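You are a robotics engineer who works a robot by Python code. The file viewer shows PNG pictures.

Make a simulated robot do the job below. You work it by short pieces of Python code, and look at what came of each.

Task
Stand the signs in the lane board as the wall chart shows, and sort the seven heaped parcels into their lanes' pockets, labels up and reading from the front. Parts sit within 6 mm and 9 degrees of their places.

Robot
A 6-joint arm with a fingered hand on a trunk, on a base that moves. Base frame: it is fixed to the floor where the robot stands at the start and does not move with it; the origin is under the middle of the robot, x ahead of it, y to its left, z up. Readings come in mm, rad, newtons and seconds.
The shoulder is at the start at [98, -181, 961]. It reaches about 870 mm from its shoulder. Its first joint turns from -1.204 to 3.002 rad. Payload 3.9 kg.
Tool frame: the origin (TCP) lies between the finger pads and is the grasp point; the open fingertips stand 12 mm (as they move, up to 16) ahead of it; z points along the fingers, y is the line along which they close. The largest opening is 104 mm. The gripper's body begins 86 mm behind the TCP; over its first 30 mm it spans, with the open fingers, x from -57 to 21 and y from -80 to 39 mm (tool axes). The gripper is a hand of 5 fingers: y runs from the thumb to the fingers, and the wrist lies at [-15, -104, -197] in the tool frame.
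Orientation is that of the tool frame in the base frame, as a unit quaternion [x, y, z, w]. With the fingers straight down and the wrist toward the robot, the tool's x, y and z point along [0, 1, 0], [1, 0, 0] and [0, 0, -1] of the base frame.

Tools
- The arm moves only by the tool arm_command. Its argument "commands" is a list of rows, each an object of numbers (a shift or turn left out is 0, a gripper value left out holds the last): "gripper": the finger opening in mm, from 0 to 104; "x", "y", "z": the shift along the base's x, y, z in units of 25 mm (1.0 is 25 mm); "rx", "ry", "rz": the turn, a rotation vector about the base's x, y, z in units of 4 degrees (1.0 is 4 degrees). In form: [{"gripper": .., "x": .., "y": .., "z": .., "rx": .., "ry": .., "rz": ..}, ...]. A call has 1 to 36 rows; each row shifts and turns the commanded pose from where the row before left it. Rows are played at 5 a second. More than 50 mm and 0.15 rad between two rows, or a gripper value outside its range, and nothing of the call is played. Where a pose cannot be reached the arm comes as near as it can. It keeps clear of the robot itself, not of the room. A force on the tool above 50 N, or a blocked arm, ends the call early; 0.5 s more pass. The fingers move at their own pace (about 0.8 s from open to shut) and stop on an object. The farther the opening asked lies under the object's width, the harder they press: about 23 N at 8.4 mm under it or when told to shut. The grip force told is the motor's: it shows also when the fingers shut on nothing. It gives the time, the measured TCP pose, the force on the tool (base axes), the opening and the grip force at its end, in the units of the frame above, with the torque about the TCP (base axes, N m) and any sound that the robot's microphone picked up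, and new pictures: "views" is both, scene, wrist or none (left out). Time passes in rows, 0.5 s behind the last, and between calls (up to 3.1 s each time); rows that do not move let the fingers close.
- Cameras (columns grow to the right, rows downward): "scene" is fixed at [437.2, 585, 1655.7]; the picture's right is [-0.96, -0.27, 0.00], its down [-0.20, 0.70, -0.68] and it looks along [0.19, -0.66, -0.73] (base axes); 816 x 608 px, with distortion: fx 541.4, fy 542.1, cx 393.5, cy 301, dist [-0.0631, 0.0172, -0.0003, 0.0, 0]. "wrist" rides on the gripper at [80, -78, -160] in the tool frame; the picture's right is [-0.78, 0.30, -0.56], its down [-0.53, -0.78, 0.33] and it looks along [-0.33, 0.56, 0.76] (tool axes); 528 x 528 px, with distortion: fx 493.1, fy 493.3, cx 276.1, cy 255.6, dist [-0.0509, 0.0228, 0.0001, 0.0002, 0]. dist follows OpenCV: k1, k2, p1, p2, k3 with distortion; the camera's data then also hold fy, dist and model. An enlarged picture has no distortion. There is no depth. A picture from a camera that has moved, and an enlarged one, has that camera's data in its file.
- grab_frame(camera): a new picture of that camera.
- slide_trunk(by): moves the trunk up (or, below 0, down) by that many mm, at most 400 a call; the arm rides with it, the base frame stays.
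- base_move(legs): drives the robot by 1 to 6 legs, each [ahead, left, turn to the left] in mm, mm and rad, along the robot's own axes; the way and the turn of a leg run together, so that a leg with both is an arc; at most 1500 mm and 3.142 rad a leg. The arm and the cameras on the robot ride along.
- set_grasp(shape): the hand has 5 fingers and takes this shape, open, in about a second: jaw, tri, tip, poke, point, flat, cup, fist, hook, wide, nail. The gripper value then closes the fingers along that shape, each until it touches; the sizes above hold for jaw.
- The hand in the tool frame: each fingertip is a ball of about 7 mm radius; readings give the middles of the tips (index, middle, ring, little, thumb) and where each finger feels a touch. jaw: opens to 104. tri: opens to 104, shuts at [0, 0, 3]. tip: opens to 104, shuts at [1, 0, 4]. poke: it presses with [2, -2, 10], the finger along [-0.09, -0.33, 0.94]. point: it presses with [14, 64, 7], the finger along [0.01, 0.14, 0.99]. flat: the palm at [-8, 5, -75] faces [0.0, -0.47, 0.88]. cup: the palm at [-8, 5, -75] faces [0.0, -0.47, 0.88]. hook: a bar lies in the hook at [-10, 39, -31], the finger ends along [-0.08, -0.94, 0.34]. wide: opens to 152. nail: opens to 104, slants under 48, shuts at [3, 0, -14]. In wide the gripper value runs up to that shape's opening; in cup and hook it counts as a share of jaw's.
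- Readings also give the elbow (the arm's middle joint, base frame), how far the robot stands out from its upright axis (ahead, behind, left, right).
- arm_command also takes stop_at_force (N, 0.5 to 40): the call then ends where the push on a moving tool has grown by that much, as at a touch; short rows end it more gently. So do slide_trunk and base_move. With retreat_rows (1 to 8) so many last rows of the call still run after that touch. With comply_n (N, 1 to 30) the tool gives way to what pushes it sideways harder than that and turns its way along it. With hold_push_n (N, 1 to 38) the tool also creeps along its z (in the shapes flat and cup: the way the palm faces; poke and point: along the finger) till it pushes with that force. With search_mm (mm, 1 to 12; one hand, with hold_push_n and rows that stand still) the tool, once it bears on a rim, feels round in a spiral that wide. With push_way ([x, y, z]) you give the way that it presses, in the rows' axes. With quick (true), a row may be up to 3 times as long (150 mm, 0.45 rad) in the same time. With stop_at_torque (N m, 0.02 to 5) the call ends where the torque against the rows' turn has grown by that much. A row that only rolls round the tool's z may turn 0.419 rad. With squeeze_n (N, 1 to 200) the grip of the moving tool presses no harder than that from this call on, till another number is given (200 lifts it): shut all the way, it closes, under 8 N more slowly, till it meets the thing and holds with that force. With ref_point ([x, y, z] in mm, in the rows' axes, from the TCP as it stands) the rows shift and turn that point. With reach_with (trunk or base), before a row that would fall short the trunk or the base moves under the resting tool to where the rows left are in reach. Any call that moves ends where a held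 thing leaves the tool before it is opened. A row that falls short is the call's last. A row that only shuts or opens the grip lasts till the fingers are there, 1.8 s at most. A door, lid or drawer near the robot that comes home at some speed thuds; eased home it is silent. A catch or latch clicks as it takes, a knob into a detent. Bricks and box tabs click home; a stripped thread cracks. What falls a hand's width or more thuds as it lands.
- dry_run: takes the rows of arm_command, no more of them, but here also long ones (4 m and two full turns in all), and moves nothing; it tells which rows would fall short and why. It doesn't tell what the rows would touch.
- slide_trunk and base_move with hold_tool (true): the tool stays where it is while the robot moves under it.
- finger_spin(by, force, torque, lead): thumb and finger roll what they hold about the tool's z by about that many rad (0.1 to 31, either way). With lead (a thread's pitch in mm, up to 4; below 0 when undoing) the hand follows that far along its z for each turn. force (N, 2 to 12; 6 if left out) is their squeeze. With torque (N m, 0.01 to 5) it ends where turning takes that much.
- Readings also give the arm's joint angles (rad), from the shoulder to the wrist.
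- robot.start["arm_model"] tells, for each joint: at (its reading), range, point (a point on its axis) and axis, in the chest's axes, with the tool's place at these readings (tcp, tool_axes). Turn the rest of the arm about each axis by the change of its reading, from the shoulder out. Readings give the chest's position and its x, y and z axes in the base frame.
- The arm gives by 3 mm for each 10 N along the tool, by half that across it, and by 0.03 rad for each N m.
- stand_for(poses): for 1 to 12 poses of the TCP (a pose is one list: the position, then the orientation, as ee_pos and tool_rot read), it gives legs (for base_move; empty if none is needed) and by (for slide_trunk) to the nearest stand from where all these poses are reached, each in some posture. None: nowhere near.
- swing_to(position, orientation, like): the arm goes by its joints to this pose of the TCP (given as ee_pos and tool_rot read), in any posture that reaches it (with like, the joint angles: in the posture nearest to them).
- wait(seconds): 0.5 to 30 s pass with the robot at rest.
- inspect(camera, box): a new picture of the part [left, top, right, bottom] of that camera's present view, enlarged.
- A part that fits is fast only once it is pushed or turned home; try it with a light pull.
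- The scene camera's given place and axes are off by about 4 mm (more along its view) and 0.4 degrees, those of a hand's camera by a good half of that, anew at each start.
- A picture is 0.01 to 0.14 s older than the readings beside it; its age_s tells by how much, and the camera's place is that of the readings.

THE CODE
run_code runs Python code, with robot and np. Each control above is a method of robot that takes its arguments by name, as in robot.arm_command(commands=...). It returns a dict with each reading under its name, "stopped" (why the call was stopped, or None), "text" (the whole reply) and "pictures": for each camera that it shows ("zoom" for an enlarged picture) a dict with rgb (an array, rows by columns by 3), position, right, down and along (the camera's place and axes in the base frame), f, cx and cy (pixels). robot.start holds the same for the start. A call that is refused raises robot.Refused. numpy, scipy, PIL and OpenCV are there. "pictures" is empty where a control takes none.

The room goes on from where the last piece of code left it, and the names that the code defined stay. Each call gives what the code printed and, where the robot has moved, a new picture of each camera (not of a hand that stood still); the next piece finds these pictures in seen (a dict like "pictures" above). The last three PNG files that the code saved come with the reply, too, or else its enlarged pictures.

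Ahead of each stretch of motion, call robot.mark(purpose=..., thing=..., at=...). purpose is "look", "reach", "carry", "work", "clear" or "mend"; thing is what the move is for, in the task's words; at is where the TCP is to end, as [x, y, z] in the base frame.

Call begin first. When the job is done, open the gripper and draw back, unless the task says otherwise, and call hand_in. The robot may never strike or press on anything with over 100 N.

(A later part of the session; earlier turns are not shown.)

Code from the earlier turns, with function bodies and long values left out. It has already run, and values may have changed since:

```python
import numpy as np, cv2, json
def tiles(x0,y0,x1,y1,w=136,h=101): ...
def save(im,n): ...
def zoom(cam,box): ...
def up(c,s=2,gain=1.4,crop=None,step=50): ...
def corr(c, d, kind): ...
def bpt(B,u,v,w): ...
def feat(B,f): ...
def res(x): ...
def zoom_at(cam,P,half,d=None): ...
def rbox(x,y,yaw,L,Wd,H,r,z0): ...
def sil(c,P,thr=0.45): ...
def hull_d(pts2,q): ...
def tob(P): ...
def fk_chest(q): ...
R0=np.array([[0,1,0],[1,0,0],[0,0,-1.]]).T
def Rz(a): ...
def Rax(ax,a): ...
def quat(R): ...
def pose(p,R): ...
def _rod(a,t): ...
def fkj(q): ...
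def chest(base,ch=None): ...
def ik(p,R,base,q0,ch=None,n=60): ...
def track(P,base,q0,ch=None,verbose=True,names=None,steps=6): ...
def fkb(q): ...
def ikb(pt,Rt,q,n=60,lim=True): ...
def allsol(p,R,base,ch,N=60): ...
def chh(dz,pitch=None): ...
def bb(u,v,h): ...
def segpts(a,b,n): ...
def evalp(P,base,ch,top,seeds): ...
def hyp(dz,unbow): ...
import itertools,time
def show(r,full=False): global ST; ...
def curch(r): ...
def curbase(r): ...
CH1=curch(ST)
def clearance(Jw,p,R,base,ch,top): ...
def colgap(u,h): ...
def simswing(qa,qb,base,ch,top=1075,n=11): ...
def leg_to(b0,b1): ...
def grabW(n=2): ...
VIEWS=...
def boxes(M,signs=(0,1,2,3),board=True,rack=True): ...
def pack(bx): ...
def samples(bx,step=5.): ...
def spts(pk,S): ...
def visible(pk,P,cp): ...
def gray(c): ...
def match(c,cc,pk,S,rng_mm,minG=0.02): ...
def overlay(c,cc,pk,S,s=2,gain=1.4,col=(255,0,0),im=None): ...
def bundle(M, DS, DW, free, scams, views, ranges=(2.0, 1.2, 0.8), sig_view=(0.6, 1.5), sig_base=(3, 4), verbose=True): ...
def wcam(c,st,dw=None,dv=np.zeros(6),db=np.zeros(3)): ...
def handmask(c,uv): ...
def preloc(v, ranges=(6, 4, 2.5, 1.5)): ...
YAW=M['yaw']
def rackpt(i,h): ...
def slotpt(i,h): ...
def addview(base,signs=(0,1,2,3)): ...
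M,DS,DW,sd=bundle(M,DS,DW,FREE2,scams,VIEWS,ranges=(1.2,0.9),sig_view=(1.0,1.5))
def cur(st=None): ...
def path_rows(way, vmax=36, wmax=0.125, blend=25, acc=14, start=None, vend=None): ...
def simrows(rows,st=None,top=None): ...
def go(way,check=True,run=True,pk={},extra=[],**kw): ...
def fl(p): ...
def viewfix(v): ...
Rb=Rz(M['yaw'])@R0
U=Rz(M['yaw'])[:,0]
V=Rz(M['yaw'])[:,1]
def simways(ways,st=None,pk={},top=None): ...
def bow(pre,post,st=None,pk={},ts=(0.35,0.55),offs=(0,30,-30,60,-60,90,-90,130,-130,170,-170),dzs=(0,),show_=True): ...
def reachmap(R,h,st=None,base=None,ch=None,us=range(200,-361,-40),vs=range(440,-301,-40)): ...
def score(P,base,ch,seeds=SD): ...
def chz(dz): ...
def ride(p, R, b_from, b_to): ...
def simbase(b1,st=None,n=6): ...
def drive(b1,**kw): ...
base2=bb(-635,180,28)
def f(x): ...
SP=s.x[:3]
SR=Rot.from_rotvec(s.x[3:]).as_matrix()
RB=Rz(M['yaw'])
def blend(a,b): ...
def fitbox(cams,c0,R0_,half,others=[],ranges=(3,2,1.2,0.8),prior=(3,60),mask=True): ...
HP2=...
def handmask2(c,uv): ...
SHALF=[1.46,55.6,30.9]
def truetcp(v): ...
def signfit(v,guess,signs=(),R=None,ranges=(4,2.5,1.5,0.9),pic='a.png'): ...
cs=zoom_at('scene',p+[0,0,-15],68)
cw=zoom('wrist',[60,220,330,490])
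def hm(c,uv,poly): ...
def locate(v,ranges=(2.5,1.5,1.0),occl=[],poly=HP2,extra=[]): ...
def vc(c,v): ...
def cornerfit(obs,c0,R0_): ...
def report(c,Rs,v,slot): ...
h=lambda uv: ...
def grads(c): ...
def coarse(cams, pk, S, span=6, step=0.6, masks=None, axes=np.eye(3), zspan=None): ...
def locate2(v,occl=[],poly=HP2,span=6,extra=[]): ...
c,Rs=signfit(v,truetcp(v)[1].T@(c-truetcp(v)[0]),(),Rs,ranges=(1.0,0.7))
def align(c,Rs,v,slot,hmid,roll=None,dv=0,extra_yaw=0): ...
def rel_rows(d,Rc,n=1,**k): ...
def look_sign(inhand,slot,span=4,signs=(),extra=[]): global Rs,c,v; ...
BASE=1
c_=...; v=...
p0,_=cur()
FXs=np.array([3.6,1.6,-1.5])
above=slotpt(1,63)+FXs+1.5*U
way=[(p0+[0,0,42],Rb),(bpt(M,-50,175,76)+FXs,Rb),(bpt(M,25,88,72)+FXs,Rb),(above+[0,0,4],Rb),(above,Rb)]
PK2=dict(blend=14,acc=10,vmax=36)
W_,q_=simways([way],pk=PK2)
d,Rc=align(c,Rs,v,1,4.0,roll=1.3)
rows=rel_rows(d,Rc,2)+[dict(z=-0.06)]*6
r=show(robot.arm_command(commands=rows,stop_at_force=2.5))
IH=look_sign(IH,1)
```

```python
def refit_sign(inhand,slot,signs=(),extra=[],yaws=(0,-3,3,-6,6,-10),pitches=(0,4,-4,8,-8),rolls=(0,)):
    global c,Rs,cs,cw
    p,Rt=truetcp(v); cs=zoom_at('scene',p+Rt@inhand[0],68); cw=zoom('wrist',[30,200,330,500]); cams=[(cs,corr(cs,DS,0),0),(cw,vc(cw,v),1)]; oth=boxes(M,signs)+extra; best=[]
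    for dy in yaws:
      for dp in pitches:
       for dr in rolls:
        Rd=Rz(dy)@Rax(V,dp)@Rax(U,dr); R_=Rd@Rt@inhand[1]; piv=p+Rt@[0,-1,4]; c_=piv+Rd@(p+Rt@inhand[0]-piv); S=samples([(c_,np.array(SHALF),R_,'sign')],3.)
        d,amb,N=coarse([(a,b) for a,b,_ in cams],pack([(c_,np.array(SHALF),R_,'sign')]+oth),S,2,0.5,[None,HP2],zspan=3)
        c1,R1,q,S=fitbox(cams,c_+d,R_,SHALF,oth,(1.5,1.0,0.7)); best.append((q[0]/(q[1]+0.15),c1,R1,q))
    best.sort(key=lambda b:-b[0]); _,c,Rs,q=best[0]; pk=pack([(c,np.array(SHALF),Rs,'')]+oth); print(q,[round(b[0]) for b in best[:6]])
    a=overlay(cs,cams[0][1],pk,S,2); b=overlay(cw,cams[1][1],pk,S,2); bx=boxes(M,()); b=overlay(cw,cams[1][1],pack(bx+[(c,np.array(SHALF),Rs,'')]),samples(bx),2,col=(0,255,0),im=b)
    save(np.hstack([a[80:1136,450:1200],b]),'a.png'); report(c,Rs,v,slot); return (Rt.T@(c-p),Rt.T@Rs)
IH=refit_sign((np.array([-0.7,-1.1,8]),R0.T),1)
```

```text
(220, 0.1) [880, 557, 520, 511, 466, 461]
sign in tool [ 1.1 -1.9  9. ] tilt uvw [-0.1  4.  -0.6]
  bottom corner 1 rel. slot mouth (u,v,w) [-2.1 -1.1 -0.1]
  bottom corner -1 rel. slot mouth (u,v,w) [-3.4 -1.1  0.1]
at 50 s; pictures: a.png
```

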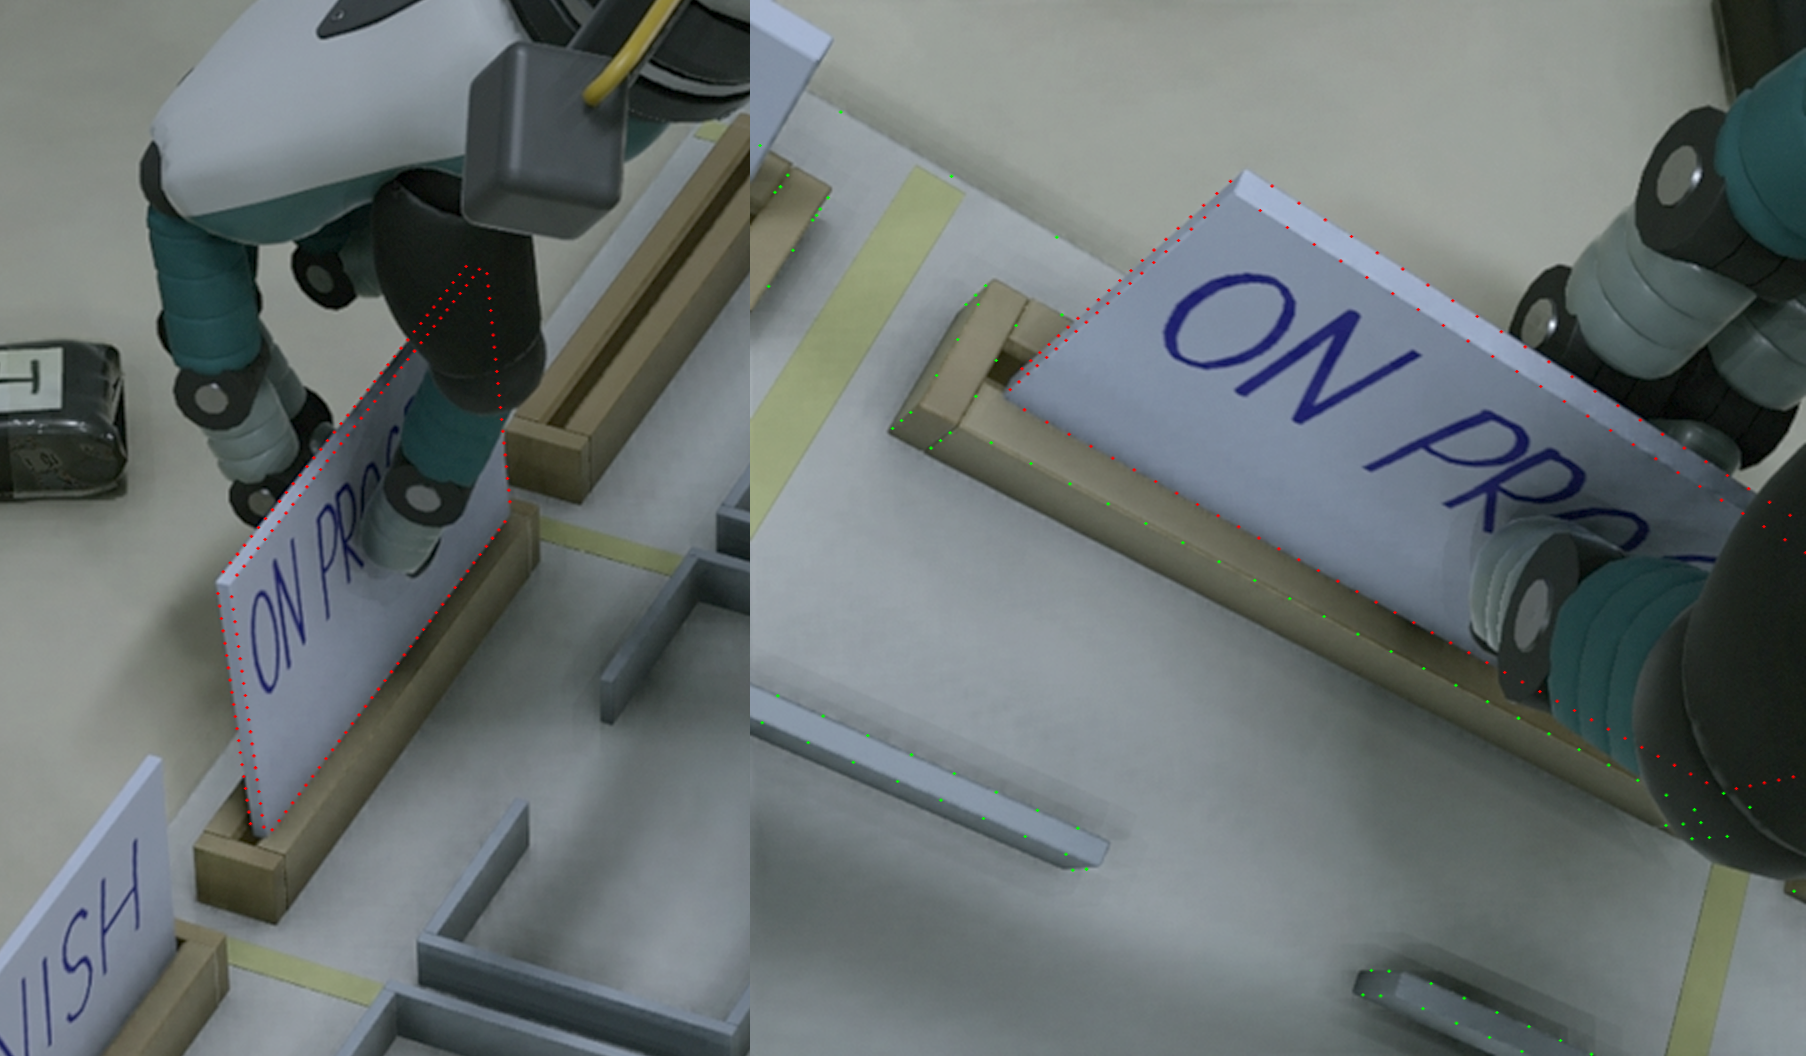

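```python
I3=np.eye(3)
rows=rel_rows(np.array([0,0,2.2])+1.0*U+0.6*V,Rz(0.3))+rel_rows(0.9*U+0.5*V,Rz(0.3))+rel_rows(np.array([0,0,-1.0])+0.3*U,I3)+rel_rows(np.array([0,0,-1.0])+0.3*U,I3)+[dict(z=-0.06)]*3
r=show(robot.arm_command(commands=rows,stop_at_force=3.5)); print(r['fingertips'])
def newview(signs=(),occl=None,span=4,poly=HP2,extra=[],d0=None):
    global v
    if d0 is None: d0=VIEWS[-1]['d'].copy() if VIEWS[-1]['base']==BASE else np.zeros(6); d0[3:]=0
    v=dict(cams=grabW(),st={k:a for k,a in ST.items() if k!='pictures'},base=BASE,signs=signs,d0=d0,d=d0.copy()); VIEWS.append(v); p,Rt=truetcp(v)
    locate2(v,occl=[] if occl is None else [(p+Rt@occl[0],np.array(occl[2] if len(occl)>2 else [4,58,33]),Rt@occl[1],'')],span=span,poly=poly,extra=extra); return v
newview(occl=IH); IH=refit_sign(IH,1,yaws=(0,-3,3),pitches=(0,-3,3))
```

```text
t 51.8 stop None | p [771.9, -369.3, 859.2] F [0.4, 0.0, -0.8] w 1.4 ff 5.6 q [ 0.19  0.95  0.    0.92  0.56 -0.81  0.62]
    touch: [[9.7, 0.6, 4.1], [-9.1, 0.9, 3.2], -, -, [-0.6, -1.6, 3.9]]
    joints allow a turn about the tool's z of: [0.698, -0.349]
[[9.7, 6.3, 4.7], [-9.4, 6.8, 2.7], [-24.7, -5.0, -65.0], [-36.9, -6.0, -70.0], [0.6, -7.4, 1.5]]
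coarse [0.4 0.4 0. ] 0.9 264 view [-3.4  0.2  2.   0.3  0.3 -1.1] 244 0.13
(195, 0.13) [696, 588, 534, 488, 459, 435]
sign in tool [ 0.4 -2.2  7.1] tilt uvw [ 0.3  0.7 -0.4]
  bottom corner 1 rel. slot mouth (u,v,w) [ 0.8  0.2 -2.6]
  bottom corner -1 rel. slot mouth (u,v,w) [ 0.1  0.2 -3.2]
at 52 s; pictures: scene, wrist, a.png
```

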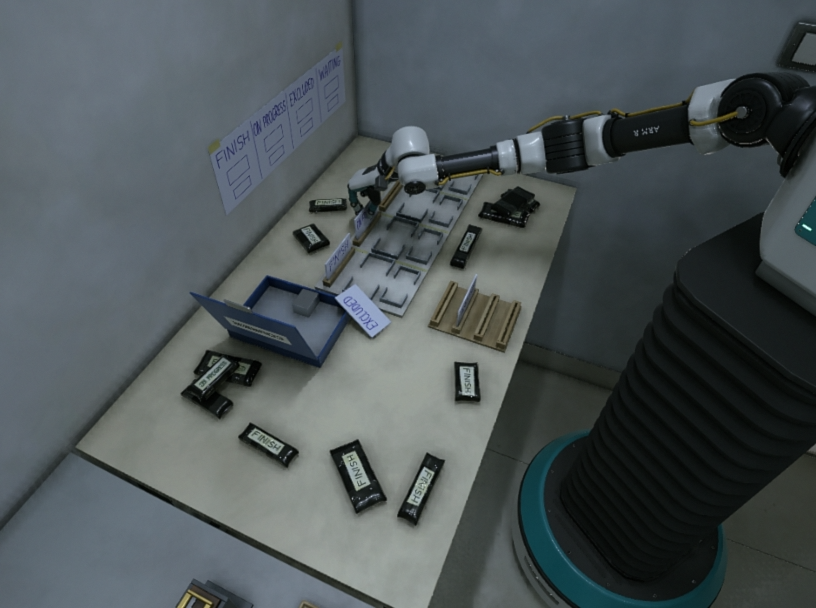

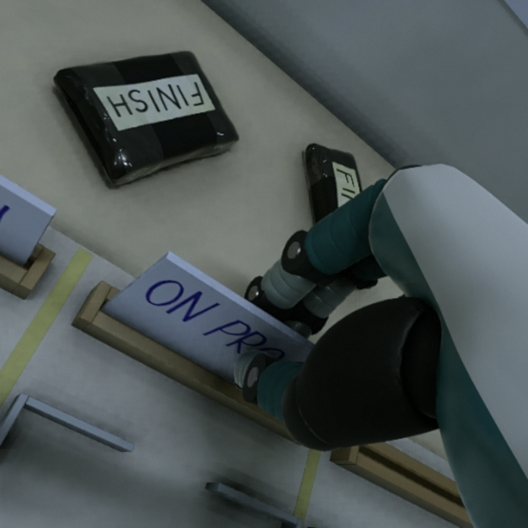

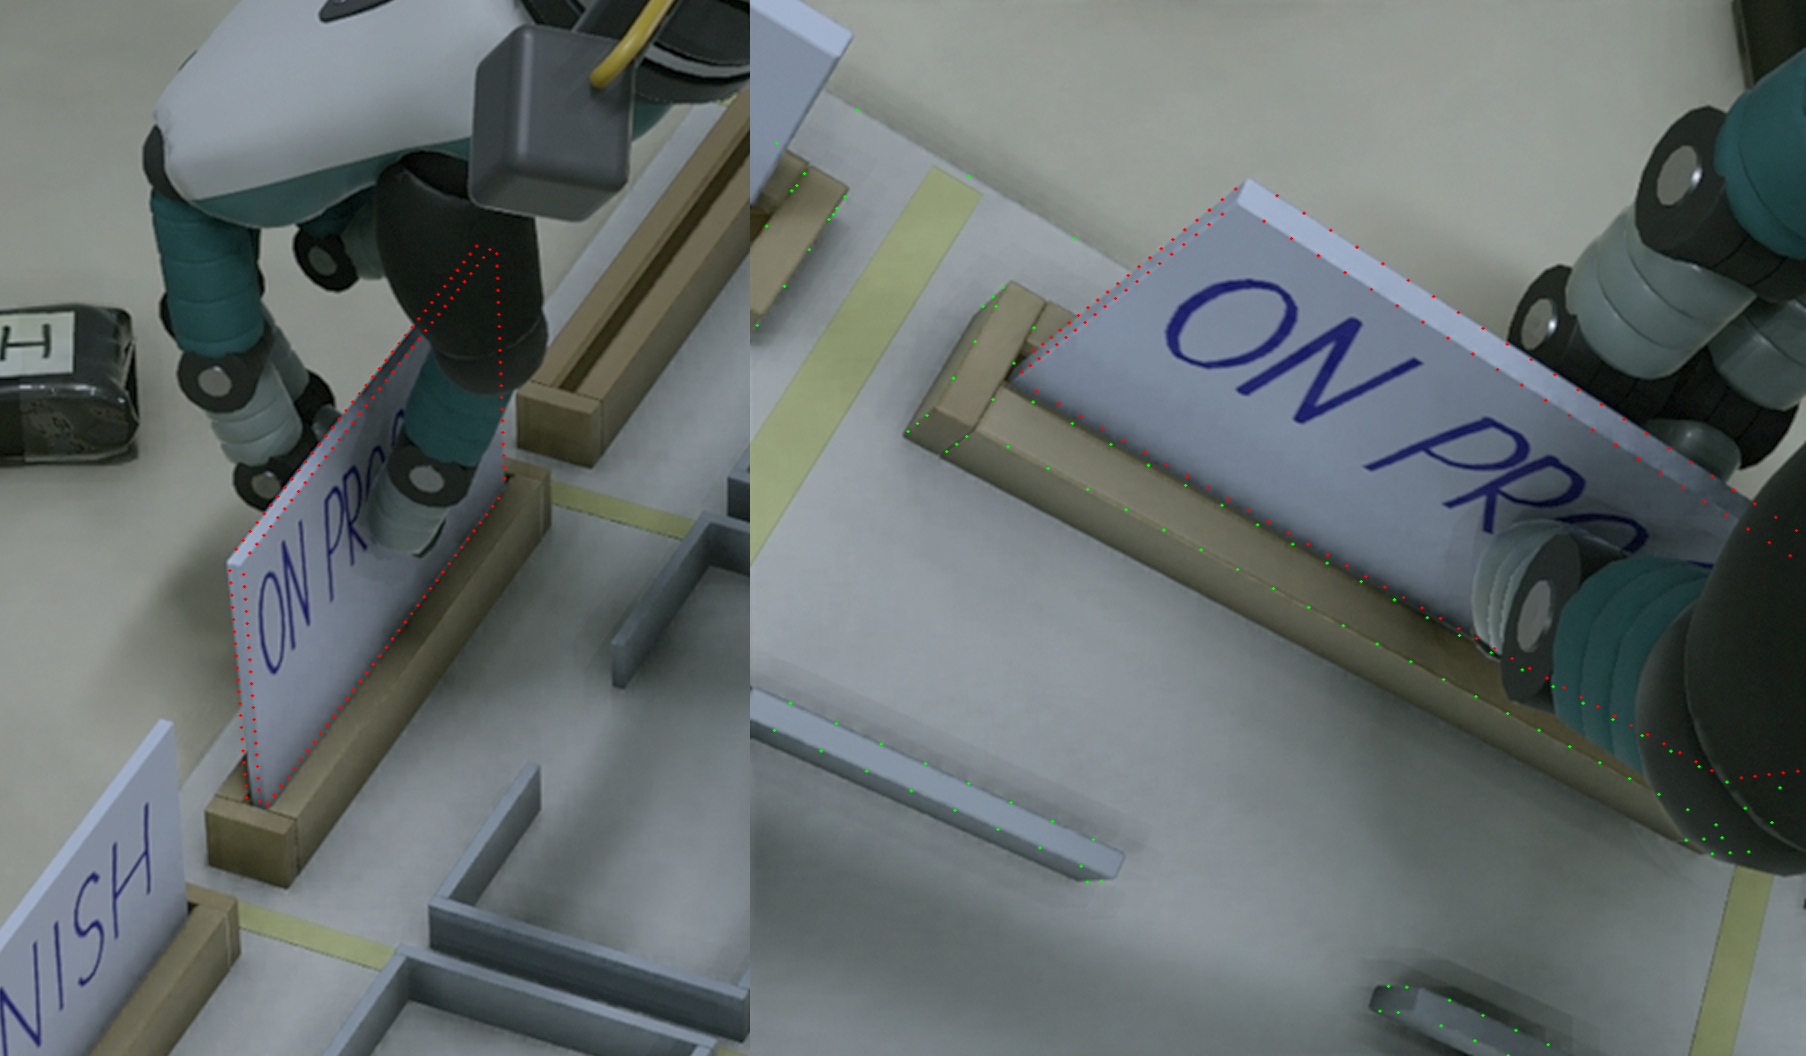

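```python
VS2=v
r=show(robot.arm_command(commands=rel_rows([0,0,-12],I3,4),stop_at_force=3))
robot.mark(purpose='clear',thing='ON PROGRESS sign',at=fl(cur()[0]+[0,0,50]))
r=show(robot.arm_command(commands=[dict(gripper=16)]))
# refit fallen sign with both cameras
sR=np.c_[-SR[:,2],-SR[:,0],SR[:,1]]   # box axes: thickness (backwards), length (to the left), up
cs=zoom('scene',[295,260,431,361]); vv=[x for x in VIEWS if abs(x['st']['t']-42.7)<0.2][0]
cams=[(cs,corr(cs,DS,0),0)]+[(c_,vc(c_,vv),1) for c_ in vv['cams'][:2]]
c0=SP-1.5*SR[:,2]; S=samples([(c0,np.array(SHALF),sR,'sign')],3.)
d,amb,N=coarse([(a,b) for a,b,_ in cams],pack([(c0,np.array(SHALF),sR,'sign')]),S,3,0.5); print(d,amb,N)
EC,ER,q,S=fitbox(cams,c0+d,sR,SHALF,[],(2,1.2,0.8)); print(tob(EC),q); print(np.array2string((RB.T@ER).T,precision=3))
pk=pack([(EC,np.array(SHALF),ER,'')]); save(np.hstack([overlay(cs,cams[0][1],pk,S,1)[:528],overlay(cams[1][0],cams[1][1],pk,S,1)]),'a.png')
for n,l in[('D top',(0,-55.5,31)),('D bot',(0,-55.5,-31)),('E bot',(0,55.5,-31)),('E top',(0,55.5,31))]: print(n,tob(EC+ER@np.array(l)))
```

```text
t 53.4 stop stopped in row 4: the force on the tool changed by as much as was asked; the commanded pose now lies on the row's line, as far along as the tool got | p [772.3, -370.0, 849.5] F [-1.3, 1.3, 1.7] w 1.8 ff 5.1 q [ 0.23  0.92  0.    0.86  0.55 -0.78  0.58]
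    touch: [[8.8, 0.9, 3.6], [-9.1, 1.5, 2.9], -, -, [-0.4, -1.8, 3.0]]
    joints allow a turn about the tool's z of: [0.698, -0.349]
    stopped in row 4: the force on the tool changed by as much as was asked; the commanded pose now lies on the row's line, as far along as the tool got
t 54.6 stop None | p [772.8, -368.4, 847.6] F [0.1, 1.0, 0.4] w 17.0 ff 0.1 q [ 0.23  0.92  0.    0.86  0.55 -0.78  0.58]
    mean force: [0.14, 0.18, 0.96]
    joints allow a turn about the tool's z of: [0.698, -0.349]
[-1.5  0.  -0.5] 0.9 294
[-30.6 320.1  16.7] (283, 0.14)
[[ 0.394  0.019 -0.919]
 [-0.88   0.296 -0.372]
 [ 0.265  0.955  0.133]]
D top [ 26.4 333.2  41.5]
D bot [ 10.  274.   33.2]
E bot [-87.7 306.9  -8. ]
E top [-71.3 366.1   0.2]
at 55 s; pictures: scene, wrist, a.png
```

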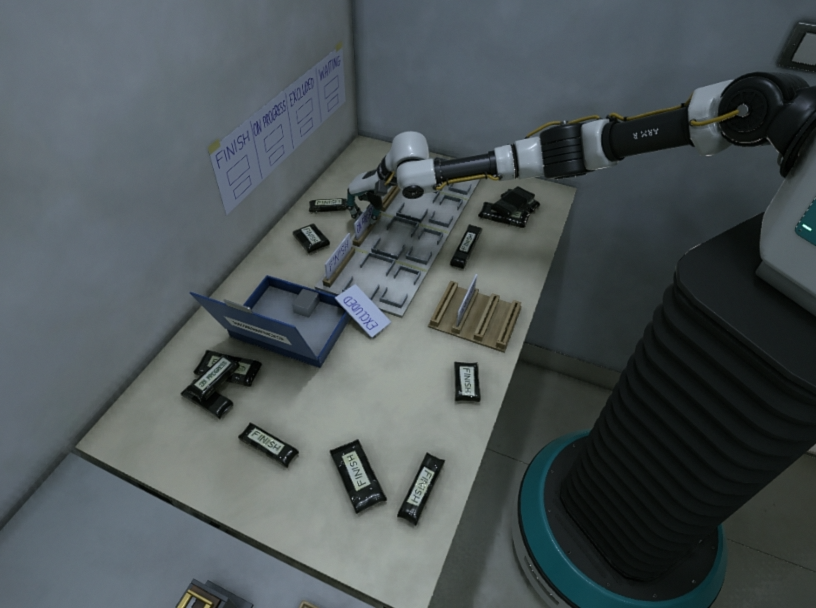

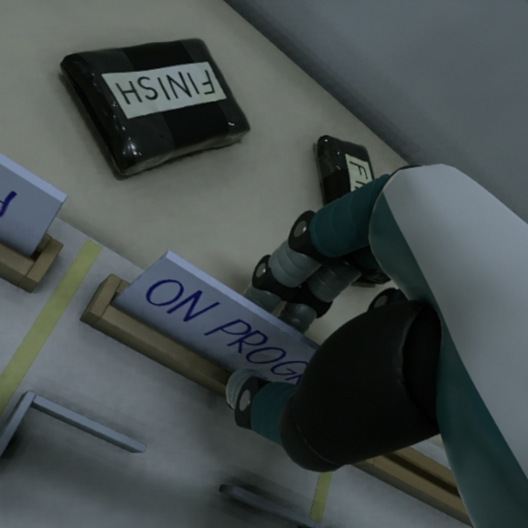

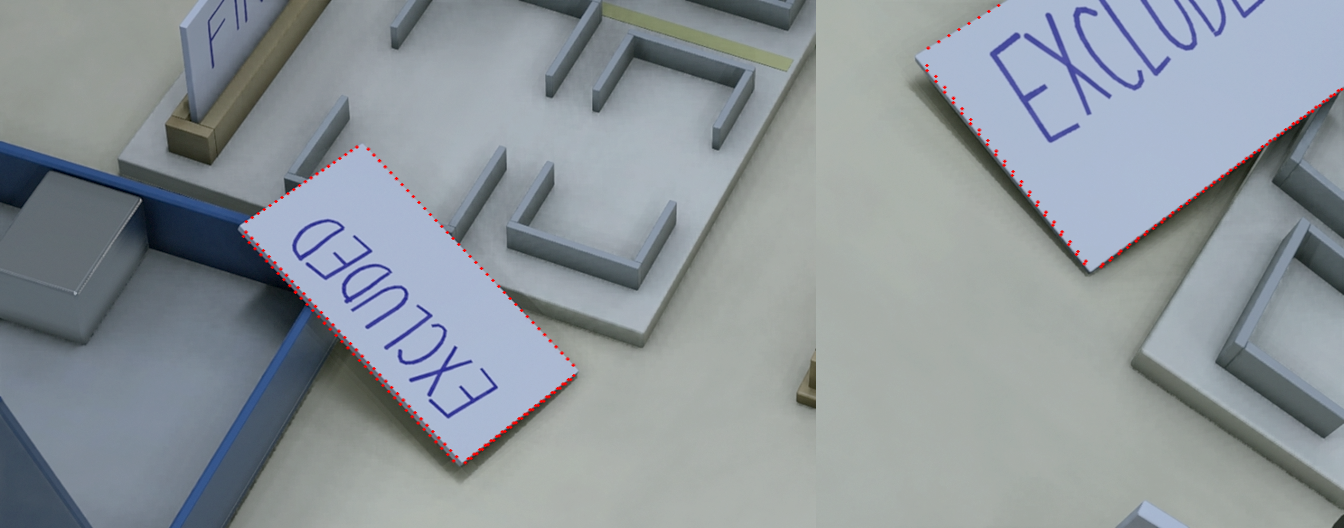

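```python
eread=-ER[:,1]; eup=ER[:,2]; enrm=-ER[:,0]; Wv=np.array([0,0,1.])
def frame(y,z):
    z=np.array(z,float)/np.linalg.norm(z); y=np.array(y,float); y=y-(y@z)*z; y/=np.linalg.norm(y); return np.c_[np.cross(y,z),y,z]
G1a=(EC+33*eread+3*enrm,frame(eup,-enrm)); G1b=(EC+33*eread+3*enrm,frame(-eup,-enrm))
SDW=np.array([[0.7,0.2,0,1.5,0,-1.2,0.3],[0.2,0.9,0,1.2,0.6,-0.9,0.5],[-0.4,0.4,0,2.2,-0.2,-1.4,1.1],[0.2,0.3,0,1.8,0,-1.4,2.4],[0.2,0.3,0,1.8,0,-1.4,-2.2],[-0.5,0.3,0,1.8,0,-0.6,-2.4],[0.2,0.5,0,1.6,0.8,-1.5,-1.2],[0.2,0.5,0,1.6,-0.8,-1.5,1.5]])
def P1(vp,yaw): return (bpt(M,-340,vp,3),Rz(YAW+yaw)@R0)
def G2(vp,a=0): return (bpt(M,-360,vp,-6),frame(-Wv,Rz(a)@U))
b1=curbase(ST)
for nm,bs in[('base1',b1),('base2',base2)]:
    print(nm)
    for n,P in[('G1a',G1a),('G1b',G1b)]+[(f'P1 {vp} {yaw}',P1(vp,yaw)) for vp in(0,80,490) for yaw in(180,160,0)]+[(f'G2 {vp}',G2(vp)) for vp in(0,80,490)]:
        sc,q=score([P],bs,CH1,SDW); print('  ',n,sc.round(),np.array2string(q[0],precision=2))
for nm,PP in[('G1a+P1(180)+G2 @60',[G1a,P1(60,180),G2(60)]),('P1(180)+G2 @60',[P1(60,180),G2(60)]),('G1a+P1(180)+G2 @490',[G1a,P1(490,180),G2(490)]),('G1b+P1(0)+G2 @60',[G1b,P1(60,0),G2(60)]),('G1b+P1(0)+G2 @490',[G1b,P1(490,0),G2(490)]),('G2 @60+slot2',[G2(60),(slotpt(2,50),Rb),(slotpt(2,90),Rb)])]:
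    L=[]
    for u,v_,h_ in itertools.product((-600,-660,-720,-780,-840),(100,180,260,340,420,500,600,700),(-30,-15,0,15,30,45,60)):
        sc,q=score(PP,bb(u,v_,h_),CH1,SDW); L.append((sc.min(),(u,v_,h_),sc.round(),q))
    L.sort(key=lambda l:-l[0]); print(nm)
    for l in L[:3]: print('   ',l[1],l[2])
    print(np.array2string(L[0][3],precision=2))
```

```text
base1
   G1a [55.] [ 0.16  0.73  0.    1.31  0.85 -0.68 -0.69]
   G1b [-33.] [ 0.86  0.31  0.    0.43 -0.35 -1.54  2.71]
   P1 0 180 [-100.] [-1.15  1.87  0.    1.92  2.12 -0.52 -2.29]
   P1 0 160 [-105.] [-1.15  1.56  0.    1.52 -0.57  0.74  0.37]
   P1 0 0 [-350.] [-1.11  0.92  0.    2.25 -0.85 -1.03  2.47]
   P1 80 180 [-53.] [-1.15  1.67  0.    1.61 -0.82  0.86  0.41]
   P1 80 160 [-31.] [-0.99  1.37  0.    1.55 -0.98  0.96  0.7 ]
   P1 80 0 [1.] [-1.15  0.71  0.    2.19 -0.45 -1.02  1.87]
   P1 490 180 [-26.] [ 0.59  0.02  0.    1.1   0.59 -2.01 -2.03]
   P1 490 160 [22.] [ 0.48  0.07  0.    1.3   0.72 -1.9  -1.68]
   P1 490 0 [-146.] [ 0.13 -0.38  0.    1.47 -0.93 -1.26  1.07]
   G2 0 [7.] [-1.12  0.28  0.    1.76 -1.33 -0.76 -0.83]
   G2 80 [15.] [-0.95  0.08  0.    1.81 -1.28 -0.75 -1.16]
   G2 490 [-55.] [ 0.06 -0.4   0.    1.05 -1.55 -1.04 -1.44]
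base2
   G1a [3.] [ 0.45 -0.02  0.    1.31  0.35 -0.96 -1.  ]
   G1b [-48.] [ 0.88 -0.25  0.    0.43 -0.71 -1.57  2.79]
   P1 0 180 [-76.] [-0.27  0.51  0.    2.1   1.03 -2.01 -2.18]
   P1 0 160 [35.] [-0.37  0.73  0.    2.11  1.28 -1.83 -1.86]
   P1 0 0 [35.] [-0.88  0.14  0.    2.28 -0.36 -0.88  0.78]
   P1 80 180 [-152.] [-0.09  0.17  0.    2.06  0.72 -2.01 -2.23]
   P1 80 160 [-63.] [-0.18  0.32  0.    2.09  0.98 -2.01 -1.85]
   P1 80 0 [-103.] [-0.7  -0.33  0.    2.25 -0.46 -0.9   0.36]
   P1 490 180 [-151.] [ 0.74 -0.4   0.    0.61  0.11 -1.82 -2.15]
   P1 490 160 [-150.] [ 0.57 -0.4   0.    0.93  0.12 -1.8  -1.89]
   P1 490 0 [-390.] [-0.14 -0.4   0.    1.42 -1.7  -0.89  0.84]
   G2 0 [-23.] [-0.99  0.02  0.    1.81 -1.68 -0.39 -1.13]
   G2 80 [-93.] [-0.9  -0.25  0.    1.79 -1.8  -0.33 -1.28]
   G2 490 [-266.] [-0.17 -0.4   0.    0.88 -2.26 -0.89 -1.31]
G1a+P1(180)+G2 @60
    (-780, 260, 45) [55. 35. 47.]
    (-600, 700, 15) [55. 27. 35.]
    (-660, 700, 30) [28. 35. 24.]
[[ 0.55  0.57  0.    0.93  0.94 -0.8  -1.14]
 [-0.44  1.14  0.    1.76  1.59 -1.6  -2.26]
 [-0.92  0.33  0.    1.78 -1.13 -0.67 -1.17]]
P1(180)+G2 @60
    (-780, 260, 45) [35. 47.]
    (-840, 340, 45) [35. 30.]
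    (-840, 260, 45) [28. 59.]
[[-0.44  1.14  0.    1.76  1.59 -1.6  -2.26]
 [-0.92  0.33  0.    1.78 -1.13 -0.67 -1.17]]
G1a+P1(180)+G2 @490
    (-600, 700, 30) [ 38.  20. -15.]
    (-660, 700, 30) [ 28. -22.  15.]
    (-660, 700, 45) [ 13. -32.   6.]
[[-0.33  1.26  0.    1.06  2.46 -0.8  -2.03]
 [-0.52  0.75  0.    2.21  1.17 -1.91 -2.11]
 [-1.11  0.09  0.    1.79 -1.85 -0.47 -0.83]]
G1b+P1(0)+G2 @60
    (-600, 340, 15) [10. 26. 21.]
    (-600, 700, -15) [-22.  37.  59.]
    (-600, 260, 30) [ 20.  17. -23.]
[[ 0.67 -0.29  0.    0.74 -0.83 -1.57  2.51]
 [-1.02  0.62  0.    2.22 -0.28 -0.69  1.06]
 [-1.05  0.4   0.    1.77 -1.79 -0.35 -0.79]]
G1b+P1(0)+G2 @490
    (-660, 700, 30) [55. 37. 15.]
    (-720, 700, 30) [ 6. 37. 45.]
    (-660, 700, 15) [46. 21.  4.]
[[ 0.24  0.69  0.    1.11  0.05 -1.45  2.31]
 [-0.96  0.45  0.    2.23 -0.36 -0.85  1.14]
 [-0.99  0.15  0.    1.8  -1.54 -0.45 -1.11]]
G2 @60+slot2
    (-600, 340, 15) [21. 61. 92.]
    (-660, 260, 30) [  7.  79. 108.]
    (-600, 260, 15) [-15.  82. 122.]
[[-1.05  0.4   0.    1.77 -1.79 -0.35 -0.79]
 [ 0.65  0.61  0.    0.81  0.58 -0.91 -0.18]
 [ 0.61  0.65  0.    0.96  0.59 -1.02 -0.11]]
at 55 s; pictures: none, as the robot has not moved
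```

```python
tgt=rackpt(2,39)+[2.0,2.2,-1.3]+0.9*U; p0,R_=cur()
robot.mark(purpose='reach',thing='WAITING sign',at=fl(tgt))
way=[(p0+[0,0,50],Rb,16),(bpt(M,20,120,92),Rb),(bpt(M,-70,205,95),Rb),(tgt+[0,0,58],Rb),(tgt+[0,0,20],Rb),(tgt,Rb)]
PK3=dict(blend=14,acc=10,vmax=40)
W_,q_=simways([way],pk=PK3); print(W_)
r=go(way,pk=PK3)
newview(signs=(2,),d0=np.array([-1.2,-0.4,1.5,0,0,0])); err=rackpt(2,39)+viewfix(v)+0.7*U-cur()[0]; print(viewfix(v),'err',RB.T@err)
c_=zoom_at('scene',tgt,68); save(up(c_,1,1.5,step=0),'a.png')
```

```text
[[  0.    0.3 118.9  82.1   0.3  15. ]]
sim: n 15 err 0.0 margin 0.30 self 119 room 82 dq 0.25 q [-0.39  0.54  0.    2.06 -0.11 -1.37  1.25]
t 58.7 stop None | p [492.6, -176.4, 847.9] F [0.0, -0.2, 0.3] w 17.2 ff 0.1 q [-0.4   0.55  0.    2.07 -0.12 -1.37  1.26]
    joints allow a turn about the tool's z of: [1.047, -0.873]
coarse [-0.4  0.8  0.4] 0.85 707 view [-1.6  0.3  1.5  1.1 -0.2  0. ] 1044 0.14
[ 2.4  1.  -1.5] err [ 0.2  0.8 -2.2]
at 59 s; pictures: scene, wrist, a.png
```

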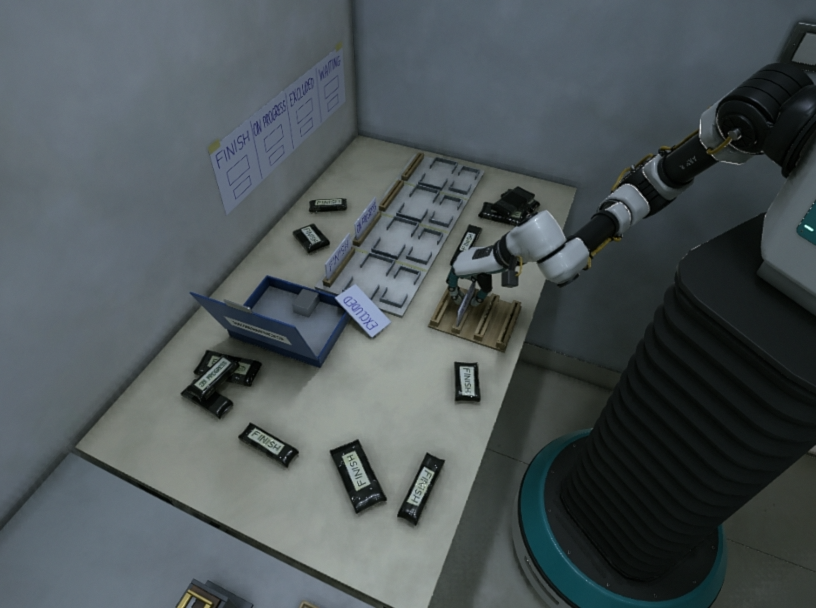

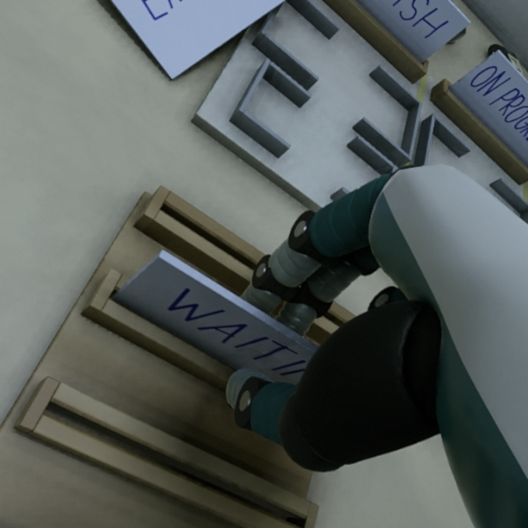

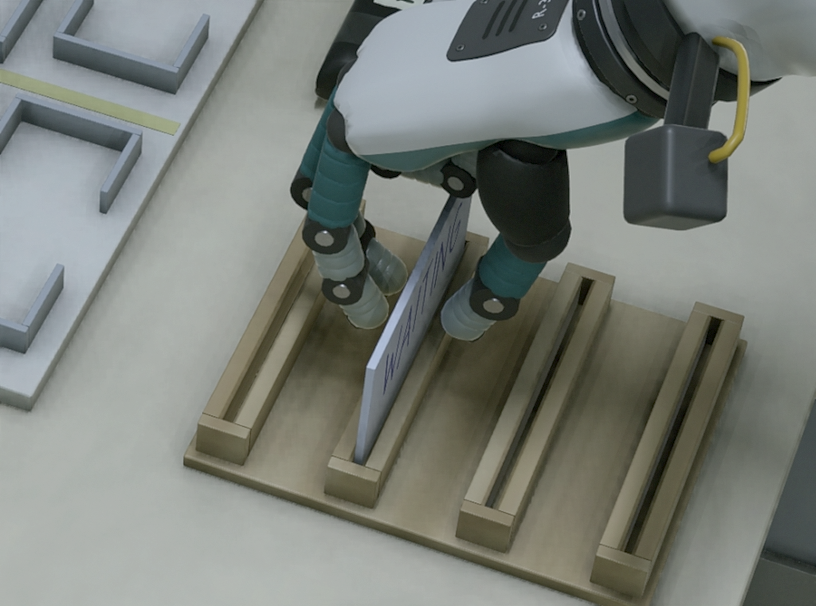

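```python
L=[]
for u,v_,h_ in itertools.product((-590,-610,-630,-650),(100,130,160,190),(15,20,25,30,35)):
    sc,q=score([(slotpt(3,36),Rb),(slotpt(3,95),Rb),(slotpt(3,85)-45*U,Rb)],bb(u,v_,h_),CH1); L.append((min(sc.min(),62)-0.05*np.hypot(u+738,v_-217)-0.2*abs(h_-55),(u,v_,h_),sc.round(),q[0]))
L.sort(key=lambda l:-l[0]); print(L[:2]); base2=bb(*L[0][1])
pa,Ra=ride(slotpt(3,88)-45*U,Rb,base2,curbase(ST)); print(tob(pa))
p0,_=cur(); way=bow([(p0+[0,0,45],Rb)],[(pa,Ra)],pk=PK3,offs=(0,20,-20,40,-40))
go(way,pk=PK3,run=False)
```

```text
[(np.float64(35.59065759183043), (-610, 190, 20), array([49., 49., 49.]), array([ 0.6,  0.7,  0. ,  0.8,  0.7, -0.9, -0.1])), (np.float64(35.2025742836086), (-630, 130, 20), array([49., 49., 49.]), array([ 0.6,  0.6,  0. ,  0.8,  0.5, -0.9, -0. ]))]
[ 21.2 249.8  88. ]
bow (0.35, 20, 0) [  0.     0.35 126.83  92.87   0.23  11.  ] [ 0.23  0.87  0.    1.3   0.74 -0.97  0.17]
sim: n 11 err 0.0 margin 0.35 self 127 room 93 dq 0.23 q [ 0.23  0.87  0.    1.3   0.74 -0.97  0.17]
NOT RUN: every row is in reach
at 59 s; pictures: scene, wrist
```

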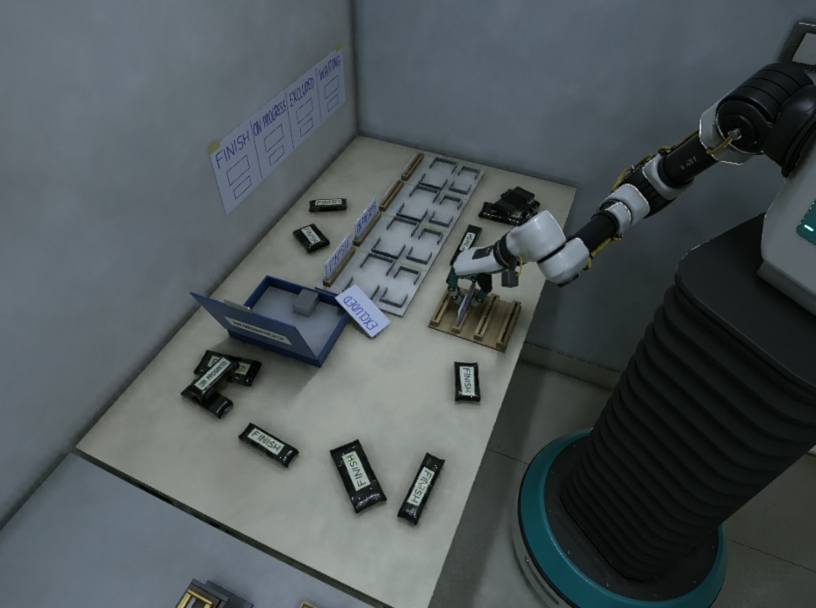

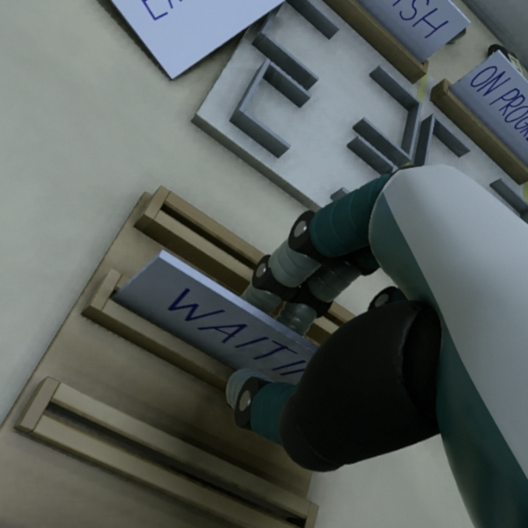

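```python
base2=bb(-615,175,21)
pa,Ra=ride(slotpt(3,88)-110*U,Rb,base2,curbase(ST)); print(tob(pa))
robot.mark(purpose='carry',thing='WAITING sign',at=fl(slotpt(3,39)))
r=show(robot.arm_command(commands=[dict(gripper=0),dict(gripper=0)],squeeze_n=5.5))
p0,_=cur(); r=go([(p0+[0,0,46],Rb),(pa,Ra)],pk=PK3); print(r['fingertips'])
if 'touch' in r['text']:
    r=drive(base2); BASE=2; print(r['fingertips'])
    if 'touch' in r['text'] and not r['stopped']:
        above=slotpt(3,65)+[3,1.5,-1.5]
        r=go([(above+[0,0,12]-25*U,Rb),(above,Rb)],pk=dict(blend=10,acc=10,vmax=30)); print(r['fingertips'])
        IH=(np.array([0,-1.5,10]),R0.T); newview(occl=IH,span=8,d0=np.array([-3,-1.5,1.5,0,0,0])); print(viewfix(v)); IH=refit_sign(IH,3,pitches=(0,4,-4))
```

```text
[-36.7 215.8  88. ]
t 60.5 stop None | p [493.1, -176.3, 848.1] F [0.0, 0.5, 0.6] w 0.1 ff 6.2 q [-0.4   0.55  0.    2.07 -0.12 -1.37  1.26]
    mean force: [0.62, 0.12, 0.35]
    touch: [[7.7, -0.8, 5.7], [-9.7, 0.4, 4.9], -, -, [-0.1, -2.7, 3.9]]
    joints allow a turn about the tool's z of: [1.047, -0.873]
sim: n 9 err 0.0 margin 0.34 self 128 room 94 dq 0.28 q [-0.25  1.13  0.    1.63  0.76 -0.77  0.6 ]
NOT RUN: would fall short: row 5 (row 5: the arm can't take that pose from this posture; short by 7.0 mm and 0.017 rad; another posture of the arm reaches the last pose; with reach_with the robot looks for a place from which the rows are in reach)
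Traceback (most recent call last):
  File "code59", line 6, in <module>
    p0,_=cur(); r=go([(p0+[0,0,46],Rb),(pa,Ra)],pk=PK3); print(r['fingertips'])
                                                               ~^^^^^^^^^^^^^^
TypeError: 'NoneType' object is not subscriptable
at 60 s; pictures: scene, wrist
```

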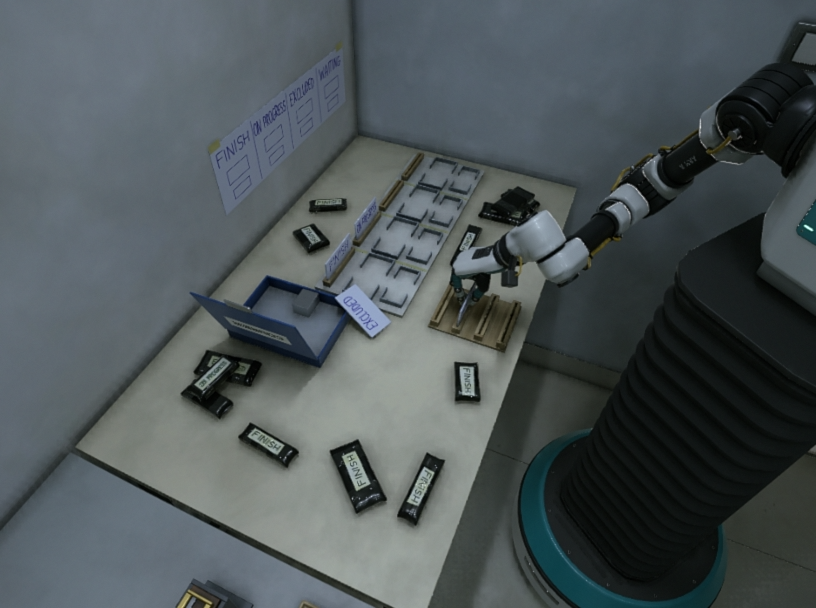

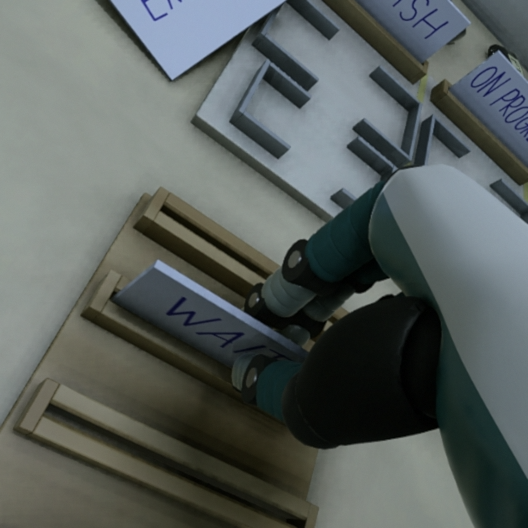

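```python
pa,Ra=ride(slotpt(3,84)-100*U+20*V,Rb,base2,curbase(ST)); print(tob(pa))
way=bow([(p0+[0,0,44],Rb)],[(pa,Ra)],pk=PK3,offs=(15,30))
r=go(way,pk=PK3); print(r['fingertips'])
if 'touch' in r['text']:
    r=drive(base2); BASE=2; print(r['fingertips'])
    if 'touch' in r['text'] and not r['stopped']:
        above=slotpt(3,65)+[3,1.5,-1.5]
        r=go([(above+[0,0,12]-25*U,Rb),(above,Rb)],pk=dict(blend=10,acc=10,vmax=30)); print(r['fingertips'])
        IH=(np.array([0,-1.5,10]),R0.T); newview(occl=IH,span=8,d0=np.array([-3,-1.5,1.5,0,0,0])); print(viewfix(v)); IH=refit_sign(IH,3,pitches=(0,4,-4))
```

```text
[-39.4 238.   84. ]
bow (0.35, 15, 0) [  0.     0.36 127.69  93.65   0.2    9.  ] [-0.12  1.01  0.    1.62  0.69 -0.88  0.53]
sim: n 9 err 0.0 margin 0.36 self 128 room 94 dq 0.20 q [-0.12  1.01  0.    1.62  0.69 -0.88  0.53]
t 63.3 stop None | p [670.0, -188.1, 892.3] F [-0.2, -0.4, 0.0] w 0.1 ff 5.4 q [-0.15  1.03  0.    1.64  0.69 -0.87  0.56]
    touch: [[8.5, 0.0, 3.9], [-9.4, -0.2, 3.8], -, -, [-1.0, -3.2, 2.5]]
    joints allow a turn about the tool's z of: [2.443, -1.396]
[[8.0, 4.8, 4.4], [-8.3, 5.6, 3.6], [-24.5, -4.7, -65.0], [-37.2, -5.5, -70.8], [0.9, -9.4, 2.7]]
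base sim (tcp uvw, room, column gap): [([-43.0, 238.0, 84.0], 131, 210), ([-22.0, 168.0, 84.0], 131, 187), ([-8.0, 96.0, 84.0], 131, 164), ([-1.0, 23.0, 84.0], 119, 144), ([-1.0, -50.0, 84.0], 83, 125), ([-9.0, -123.0, 84.0], 50, 107), ([-23.0, -194.0, 84.0], 18, 92)]
t 65.4 stop None | p [624.0, -622.9, 893.4] F [0.4, 0.3, 0.8] w 0.1 ff 5.7 q [-0.16  1.03  0.    1.65  0.69 -0.87  0.57]
    touch: [[8.0, 0.1, 4.2], [-8.6, 0.0, 4.3], -, -, [0.2, -3.5, 2.3]]
base at [-612.4  172.7] 20.4
[[8.0, 4.8, 4.4], [-8.3, 5.6, 3.6], [-24.5, -4.7, -65.0], [-37.2, -5.5, -70.8], [0.9, -9.4, 2.7]]
sim: n 6 err 0.0 margin 0.89 self 174 room 31 dq 0.18 q [ 0.54  0.69  0.    0.92  0.61 -0.93 -0.05]
t 67.7 stop None | p [725.7, -655.5, 874.2] F [-0.1, -0.5, 0.3] w 0.1 ff 5.7 q [ 0.51  0.71  0.    0.98  0.61 -0.95 -0.01]
    touch: [[8.8, -1.2, 3.8], [-8.9, -1.4, 3.8], -, -, [0.0, -4.9, 2.8]]
    joints allow a turn about the tool's z of: [1.222, -0.349]
[[8.9, 4.8, 4.3], [-8.8, 3.2, 3.8], [-24.5, -4.7, -65.0], [-37.2, -5.5, -70.8], [0.9, -9.4, 2.7]]
coarse [-0.8  2.4  0. ] 0.96 184 view [-3.7  0.7  1.2  0.   0.5  1. ] 186 0.12
[ 3.7 -0.7 -1.2]
(213, 0.09) [888, 490, 457, 450, 416, 403]
sign in tool [ 1.9 -4.1  8.3] tilt uvw [ 0.8  4.7 -0.5]
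  bottom corner 1 rel. slot mouth (u,v,w) [-7.5  1.9 10.9]
  bottom corner -1 rel. slot mouth (u,v,w) [-8.4  1.9  9.4]
at 68 s; pictures: scene, wrist, a.png
```

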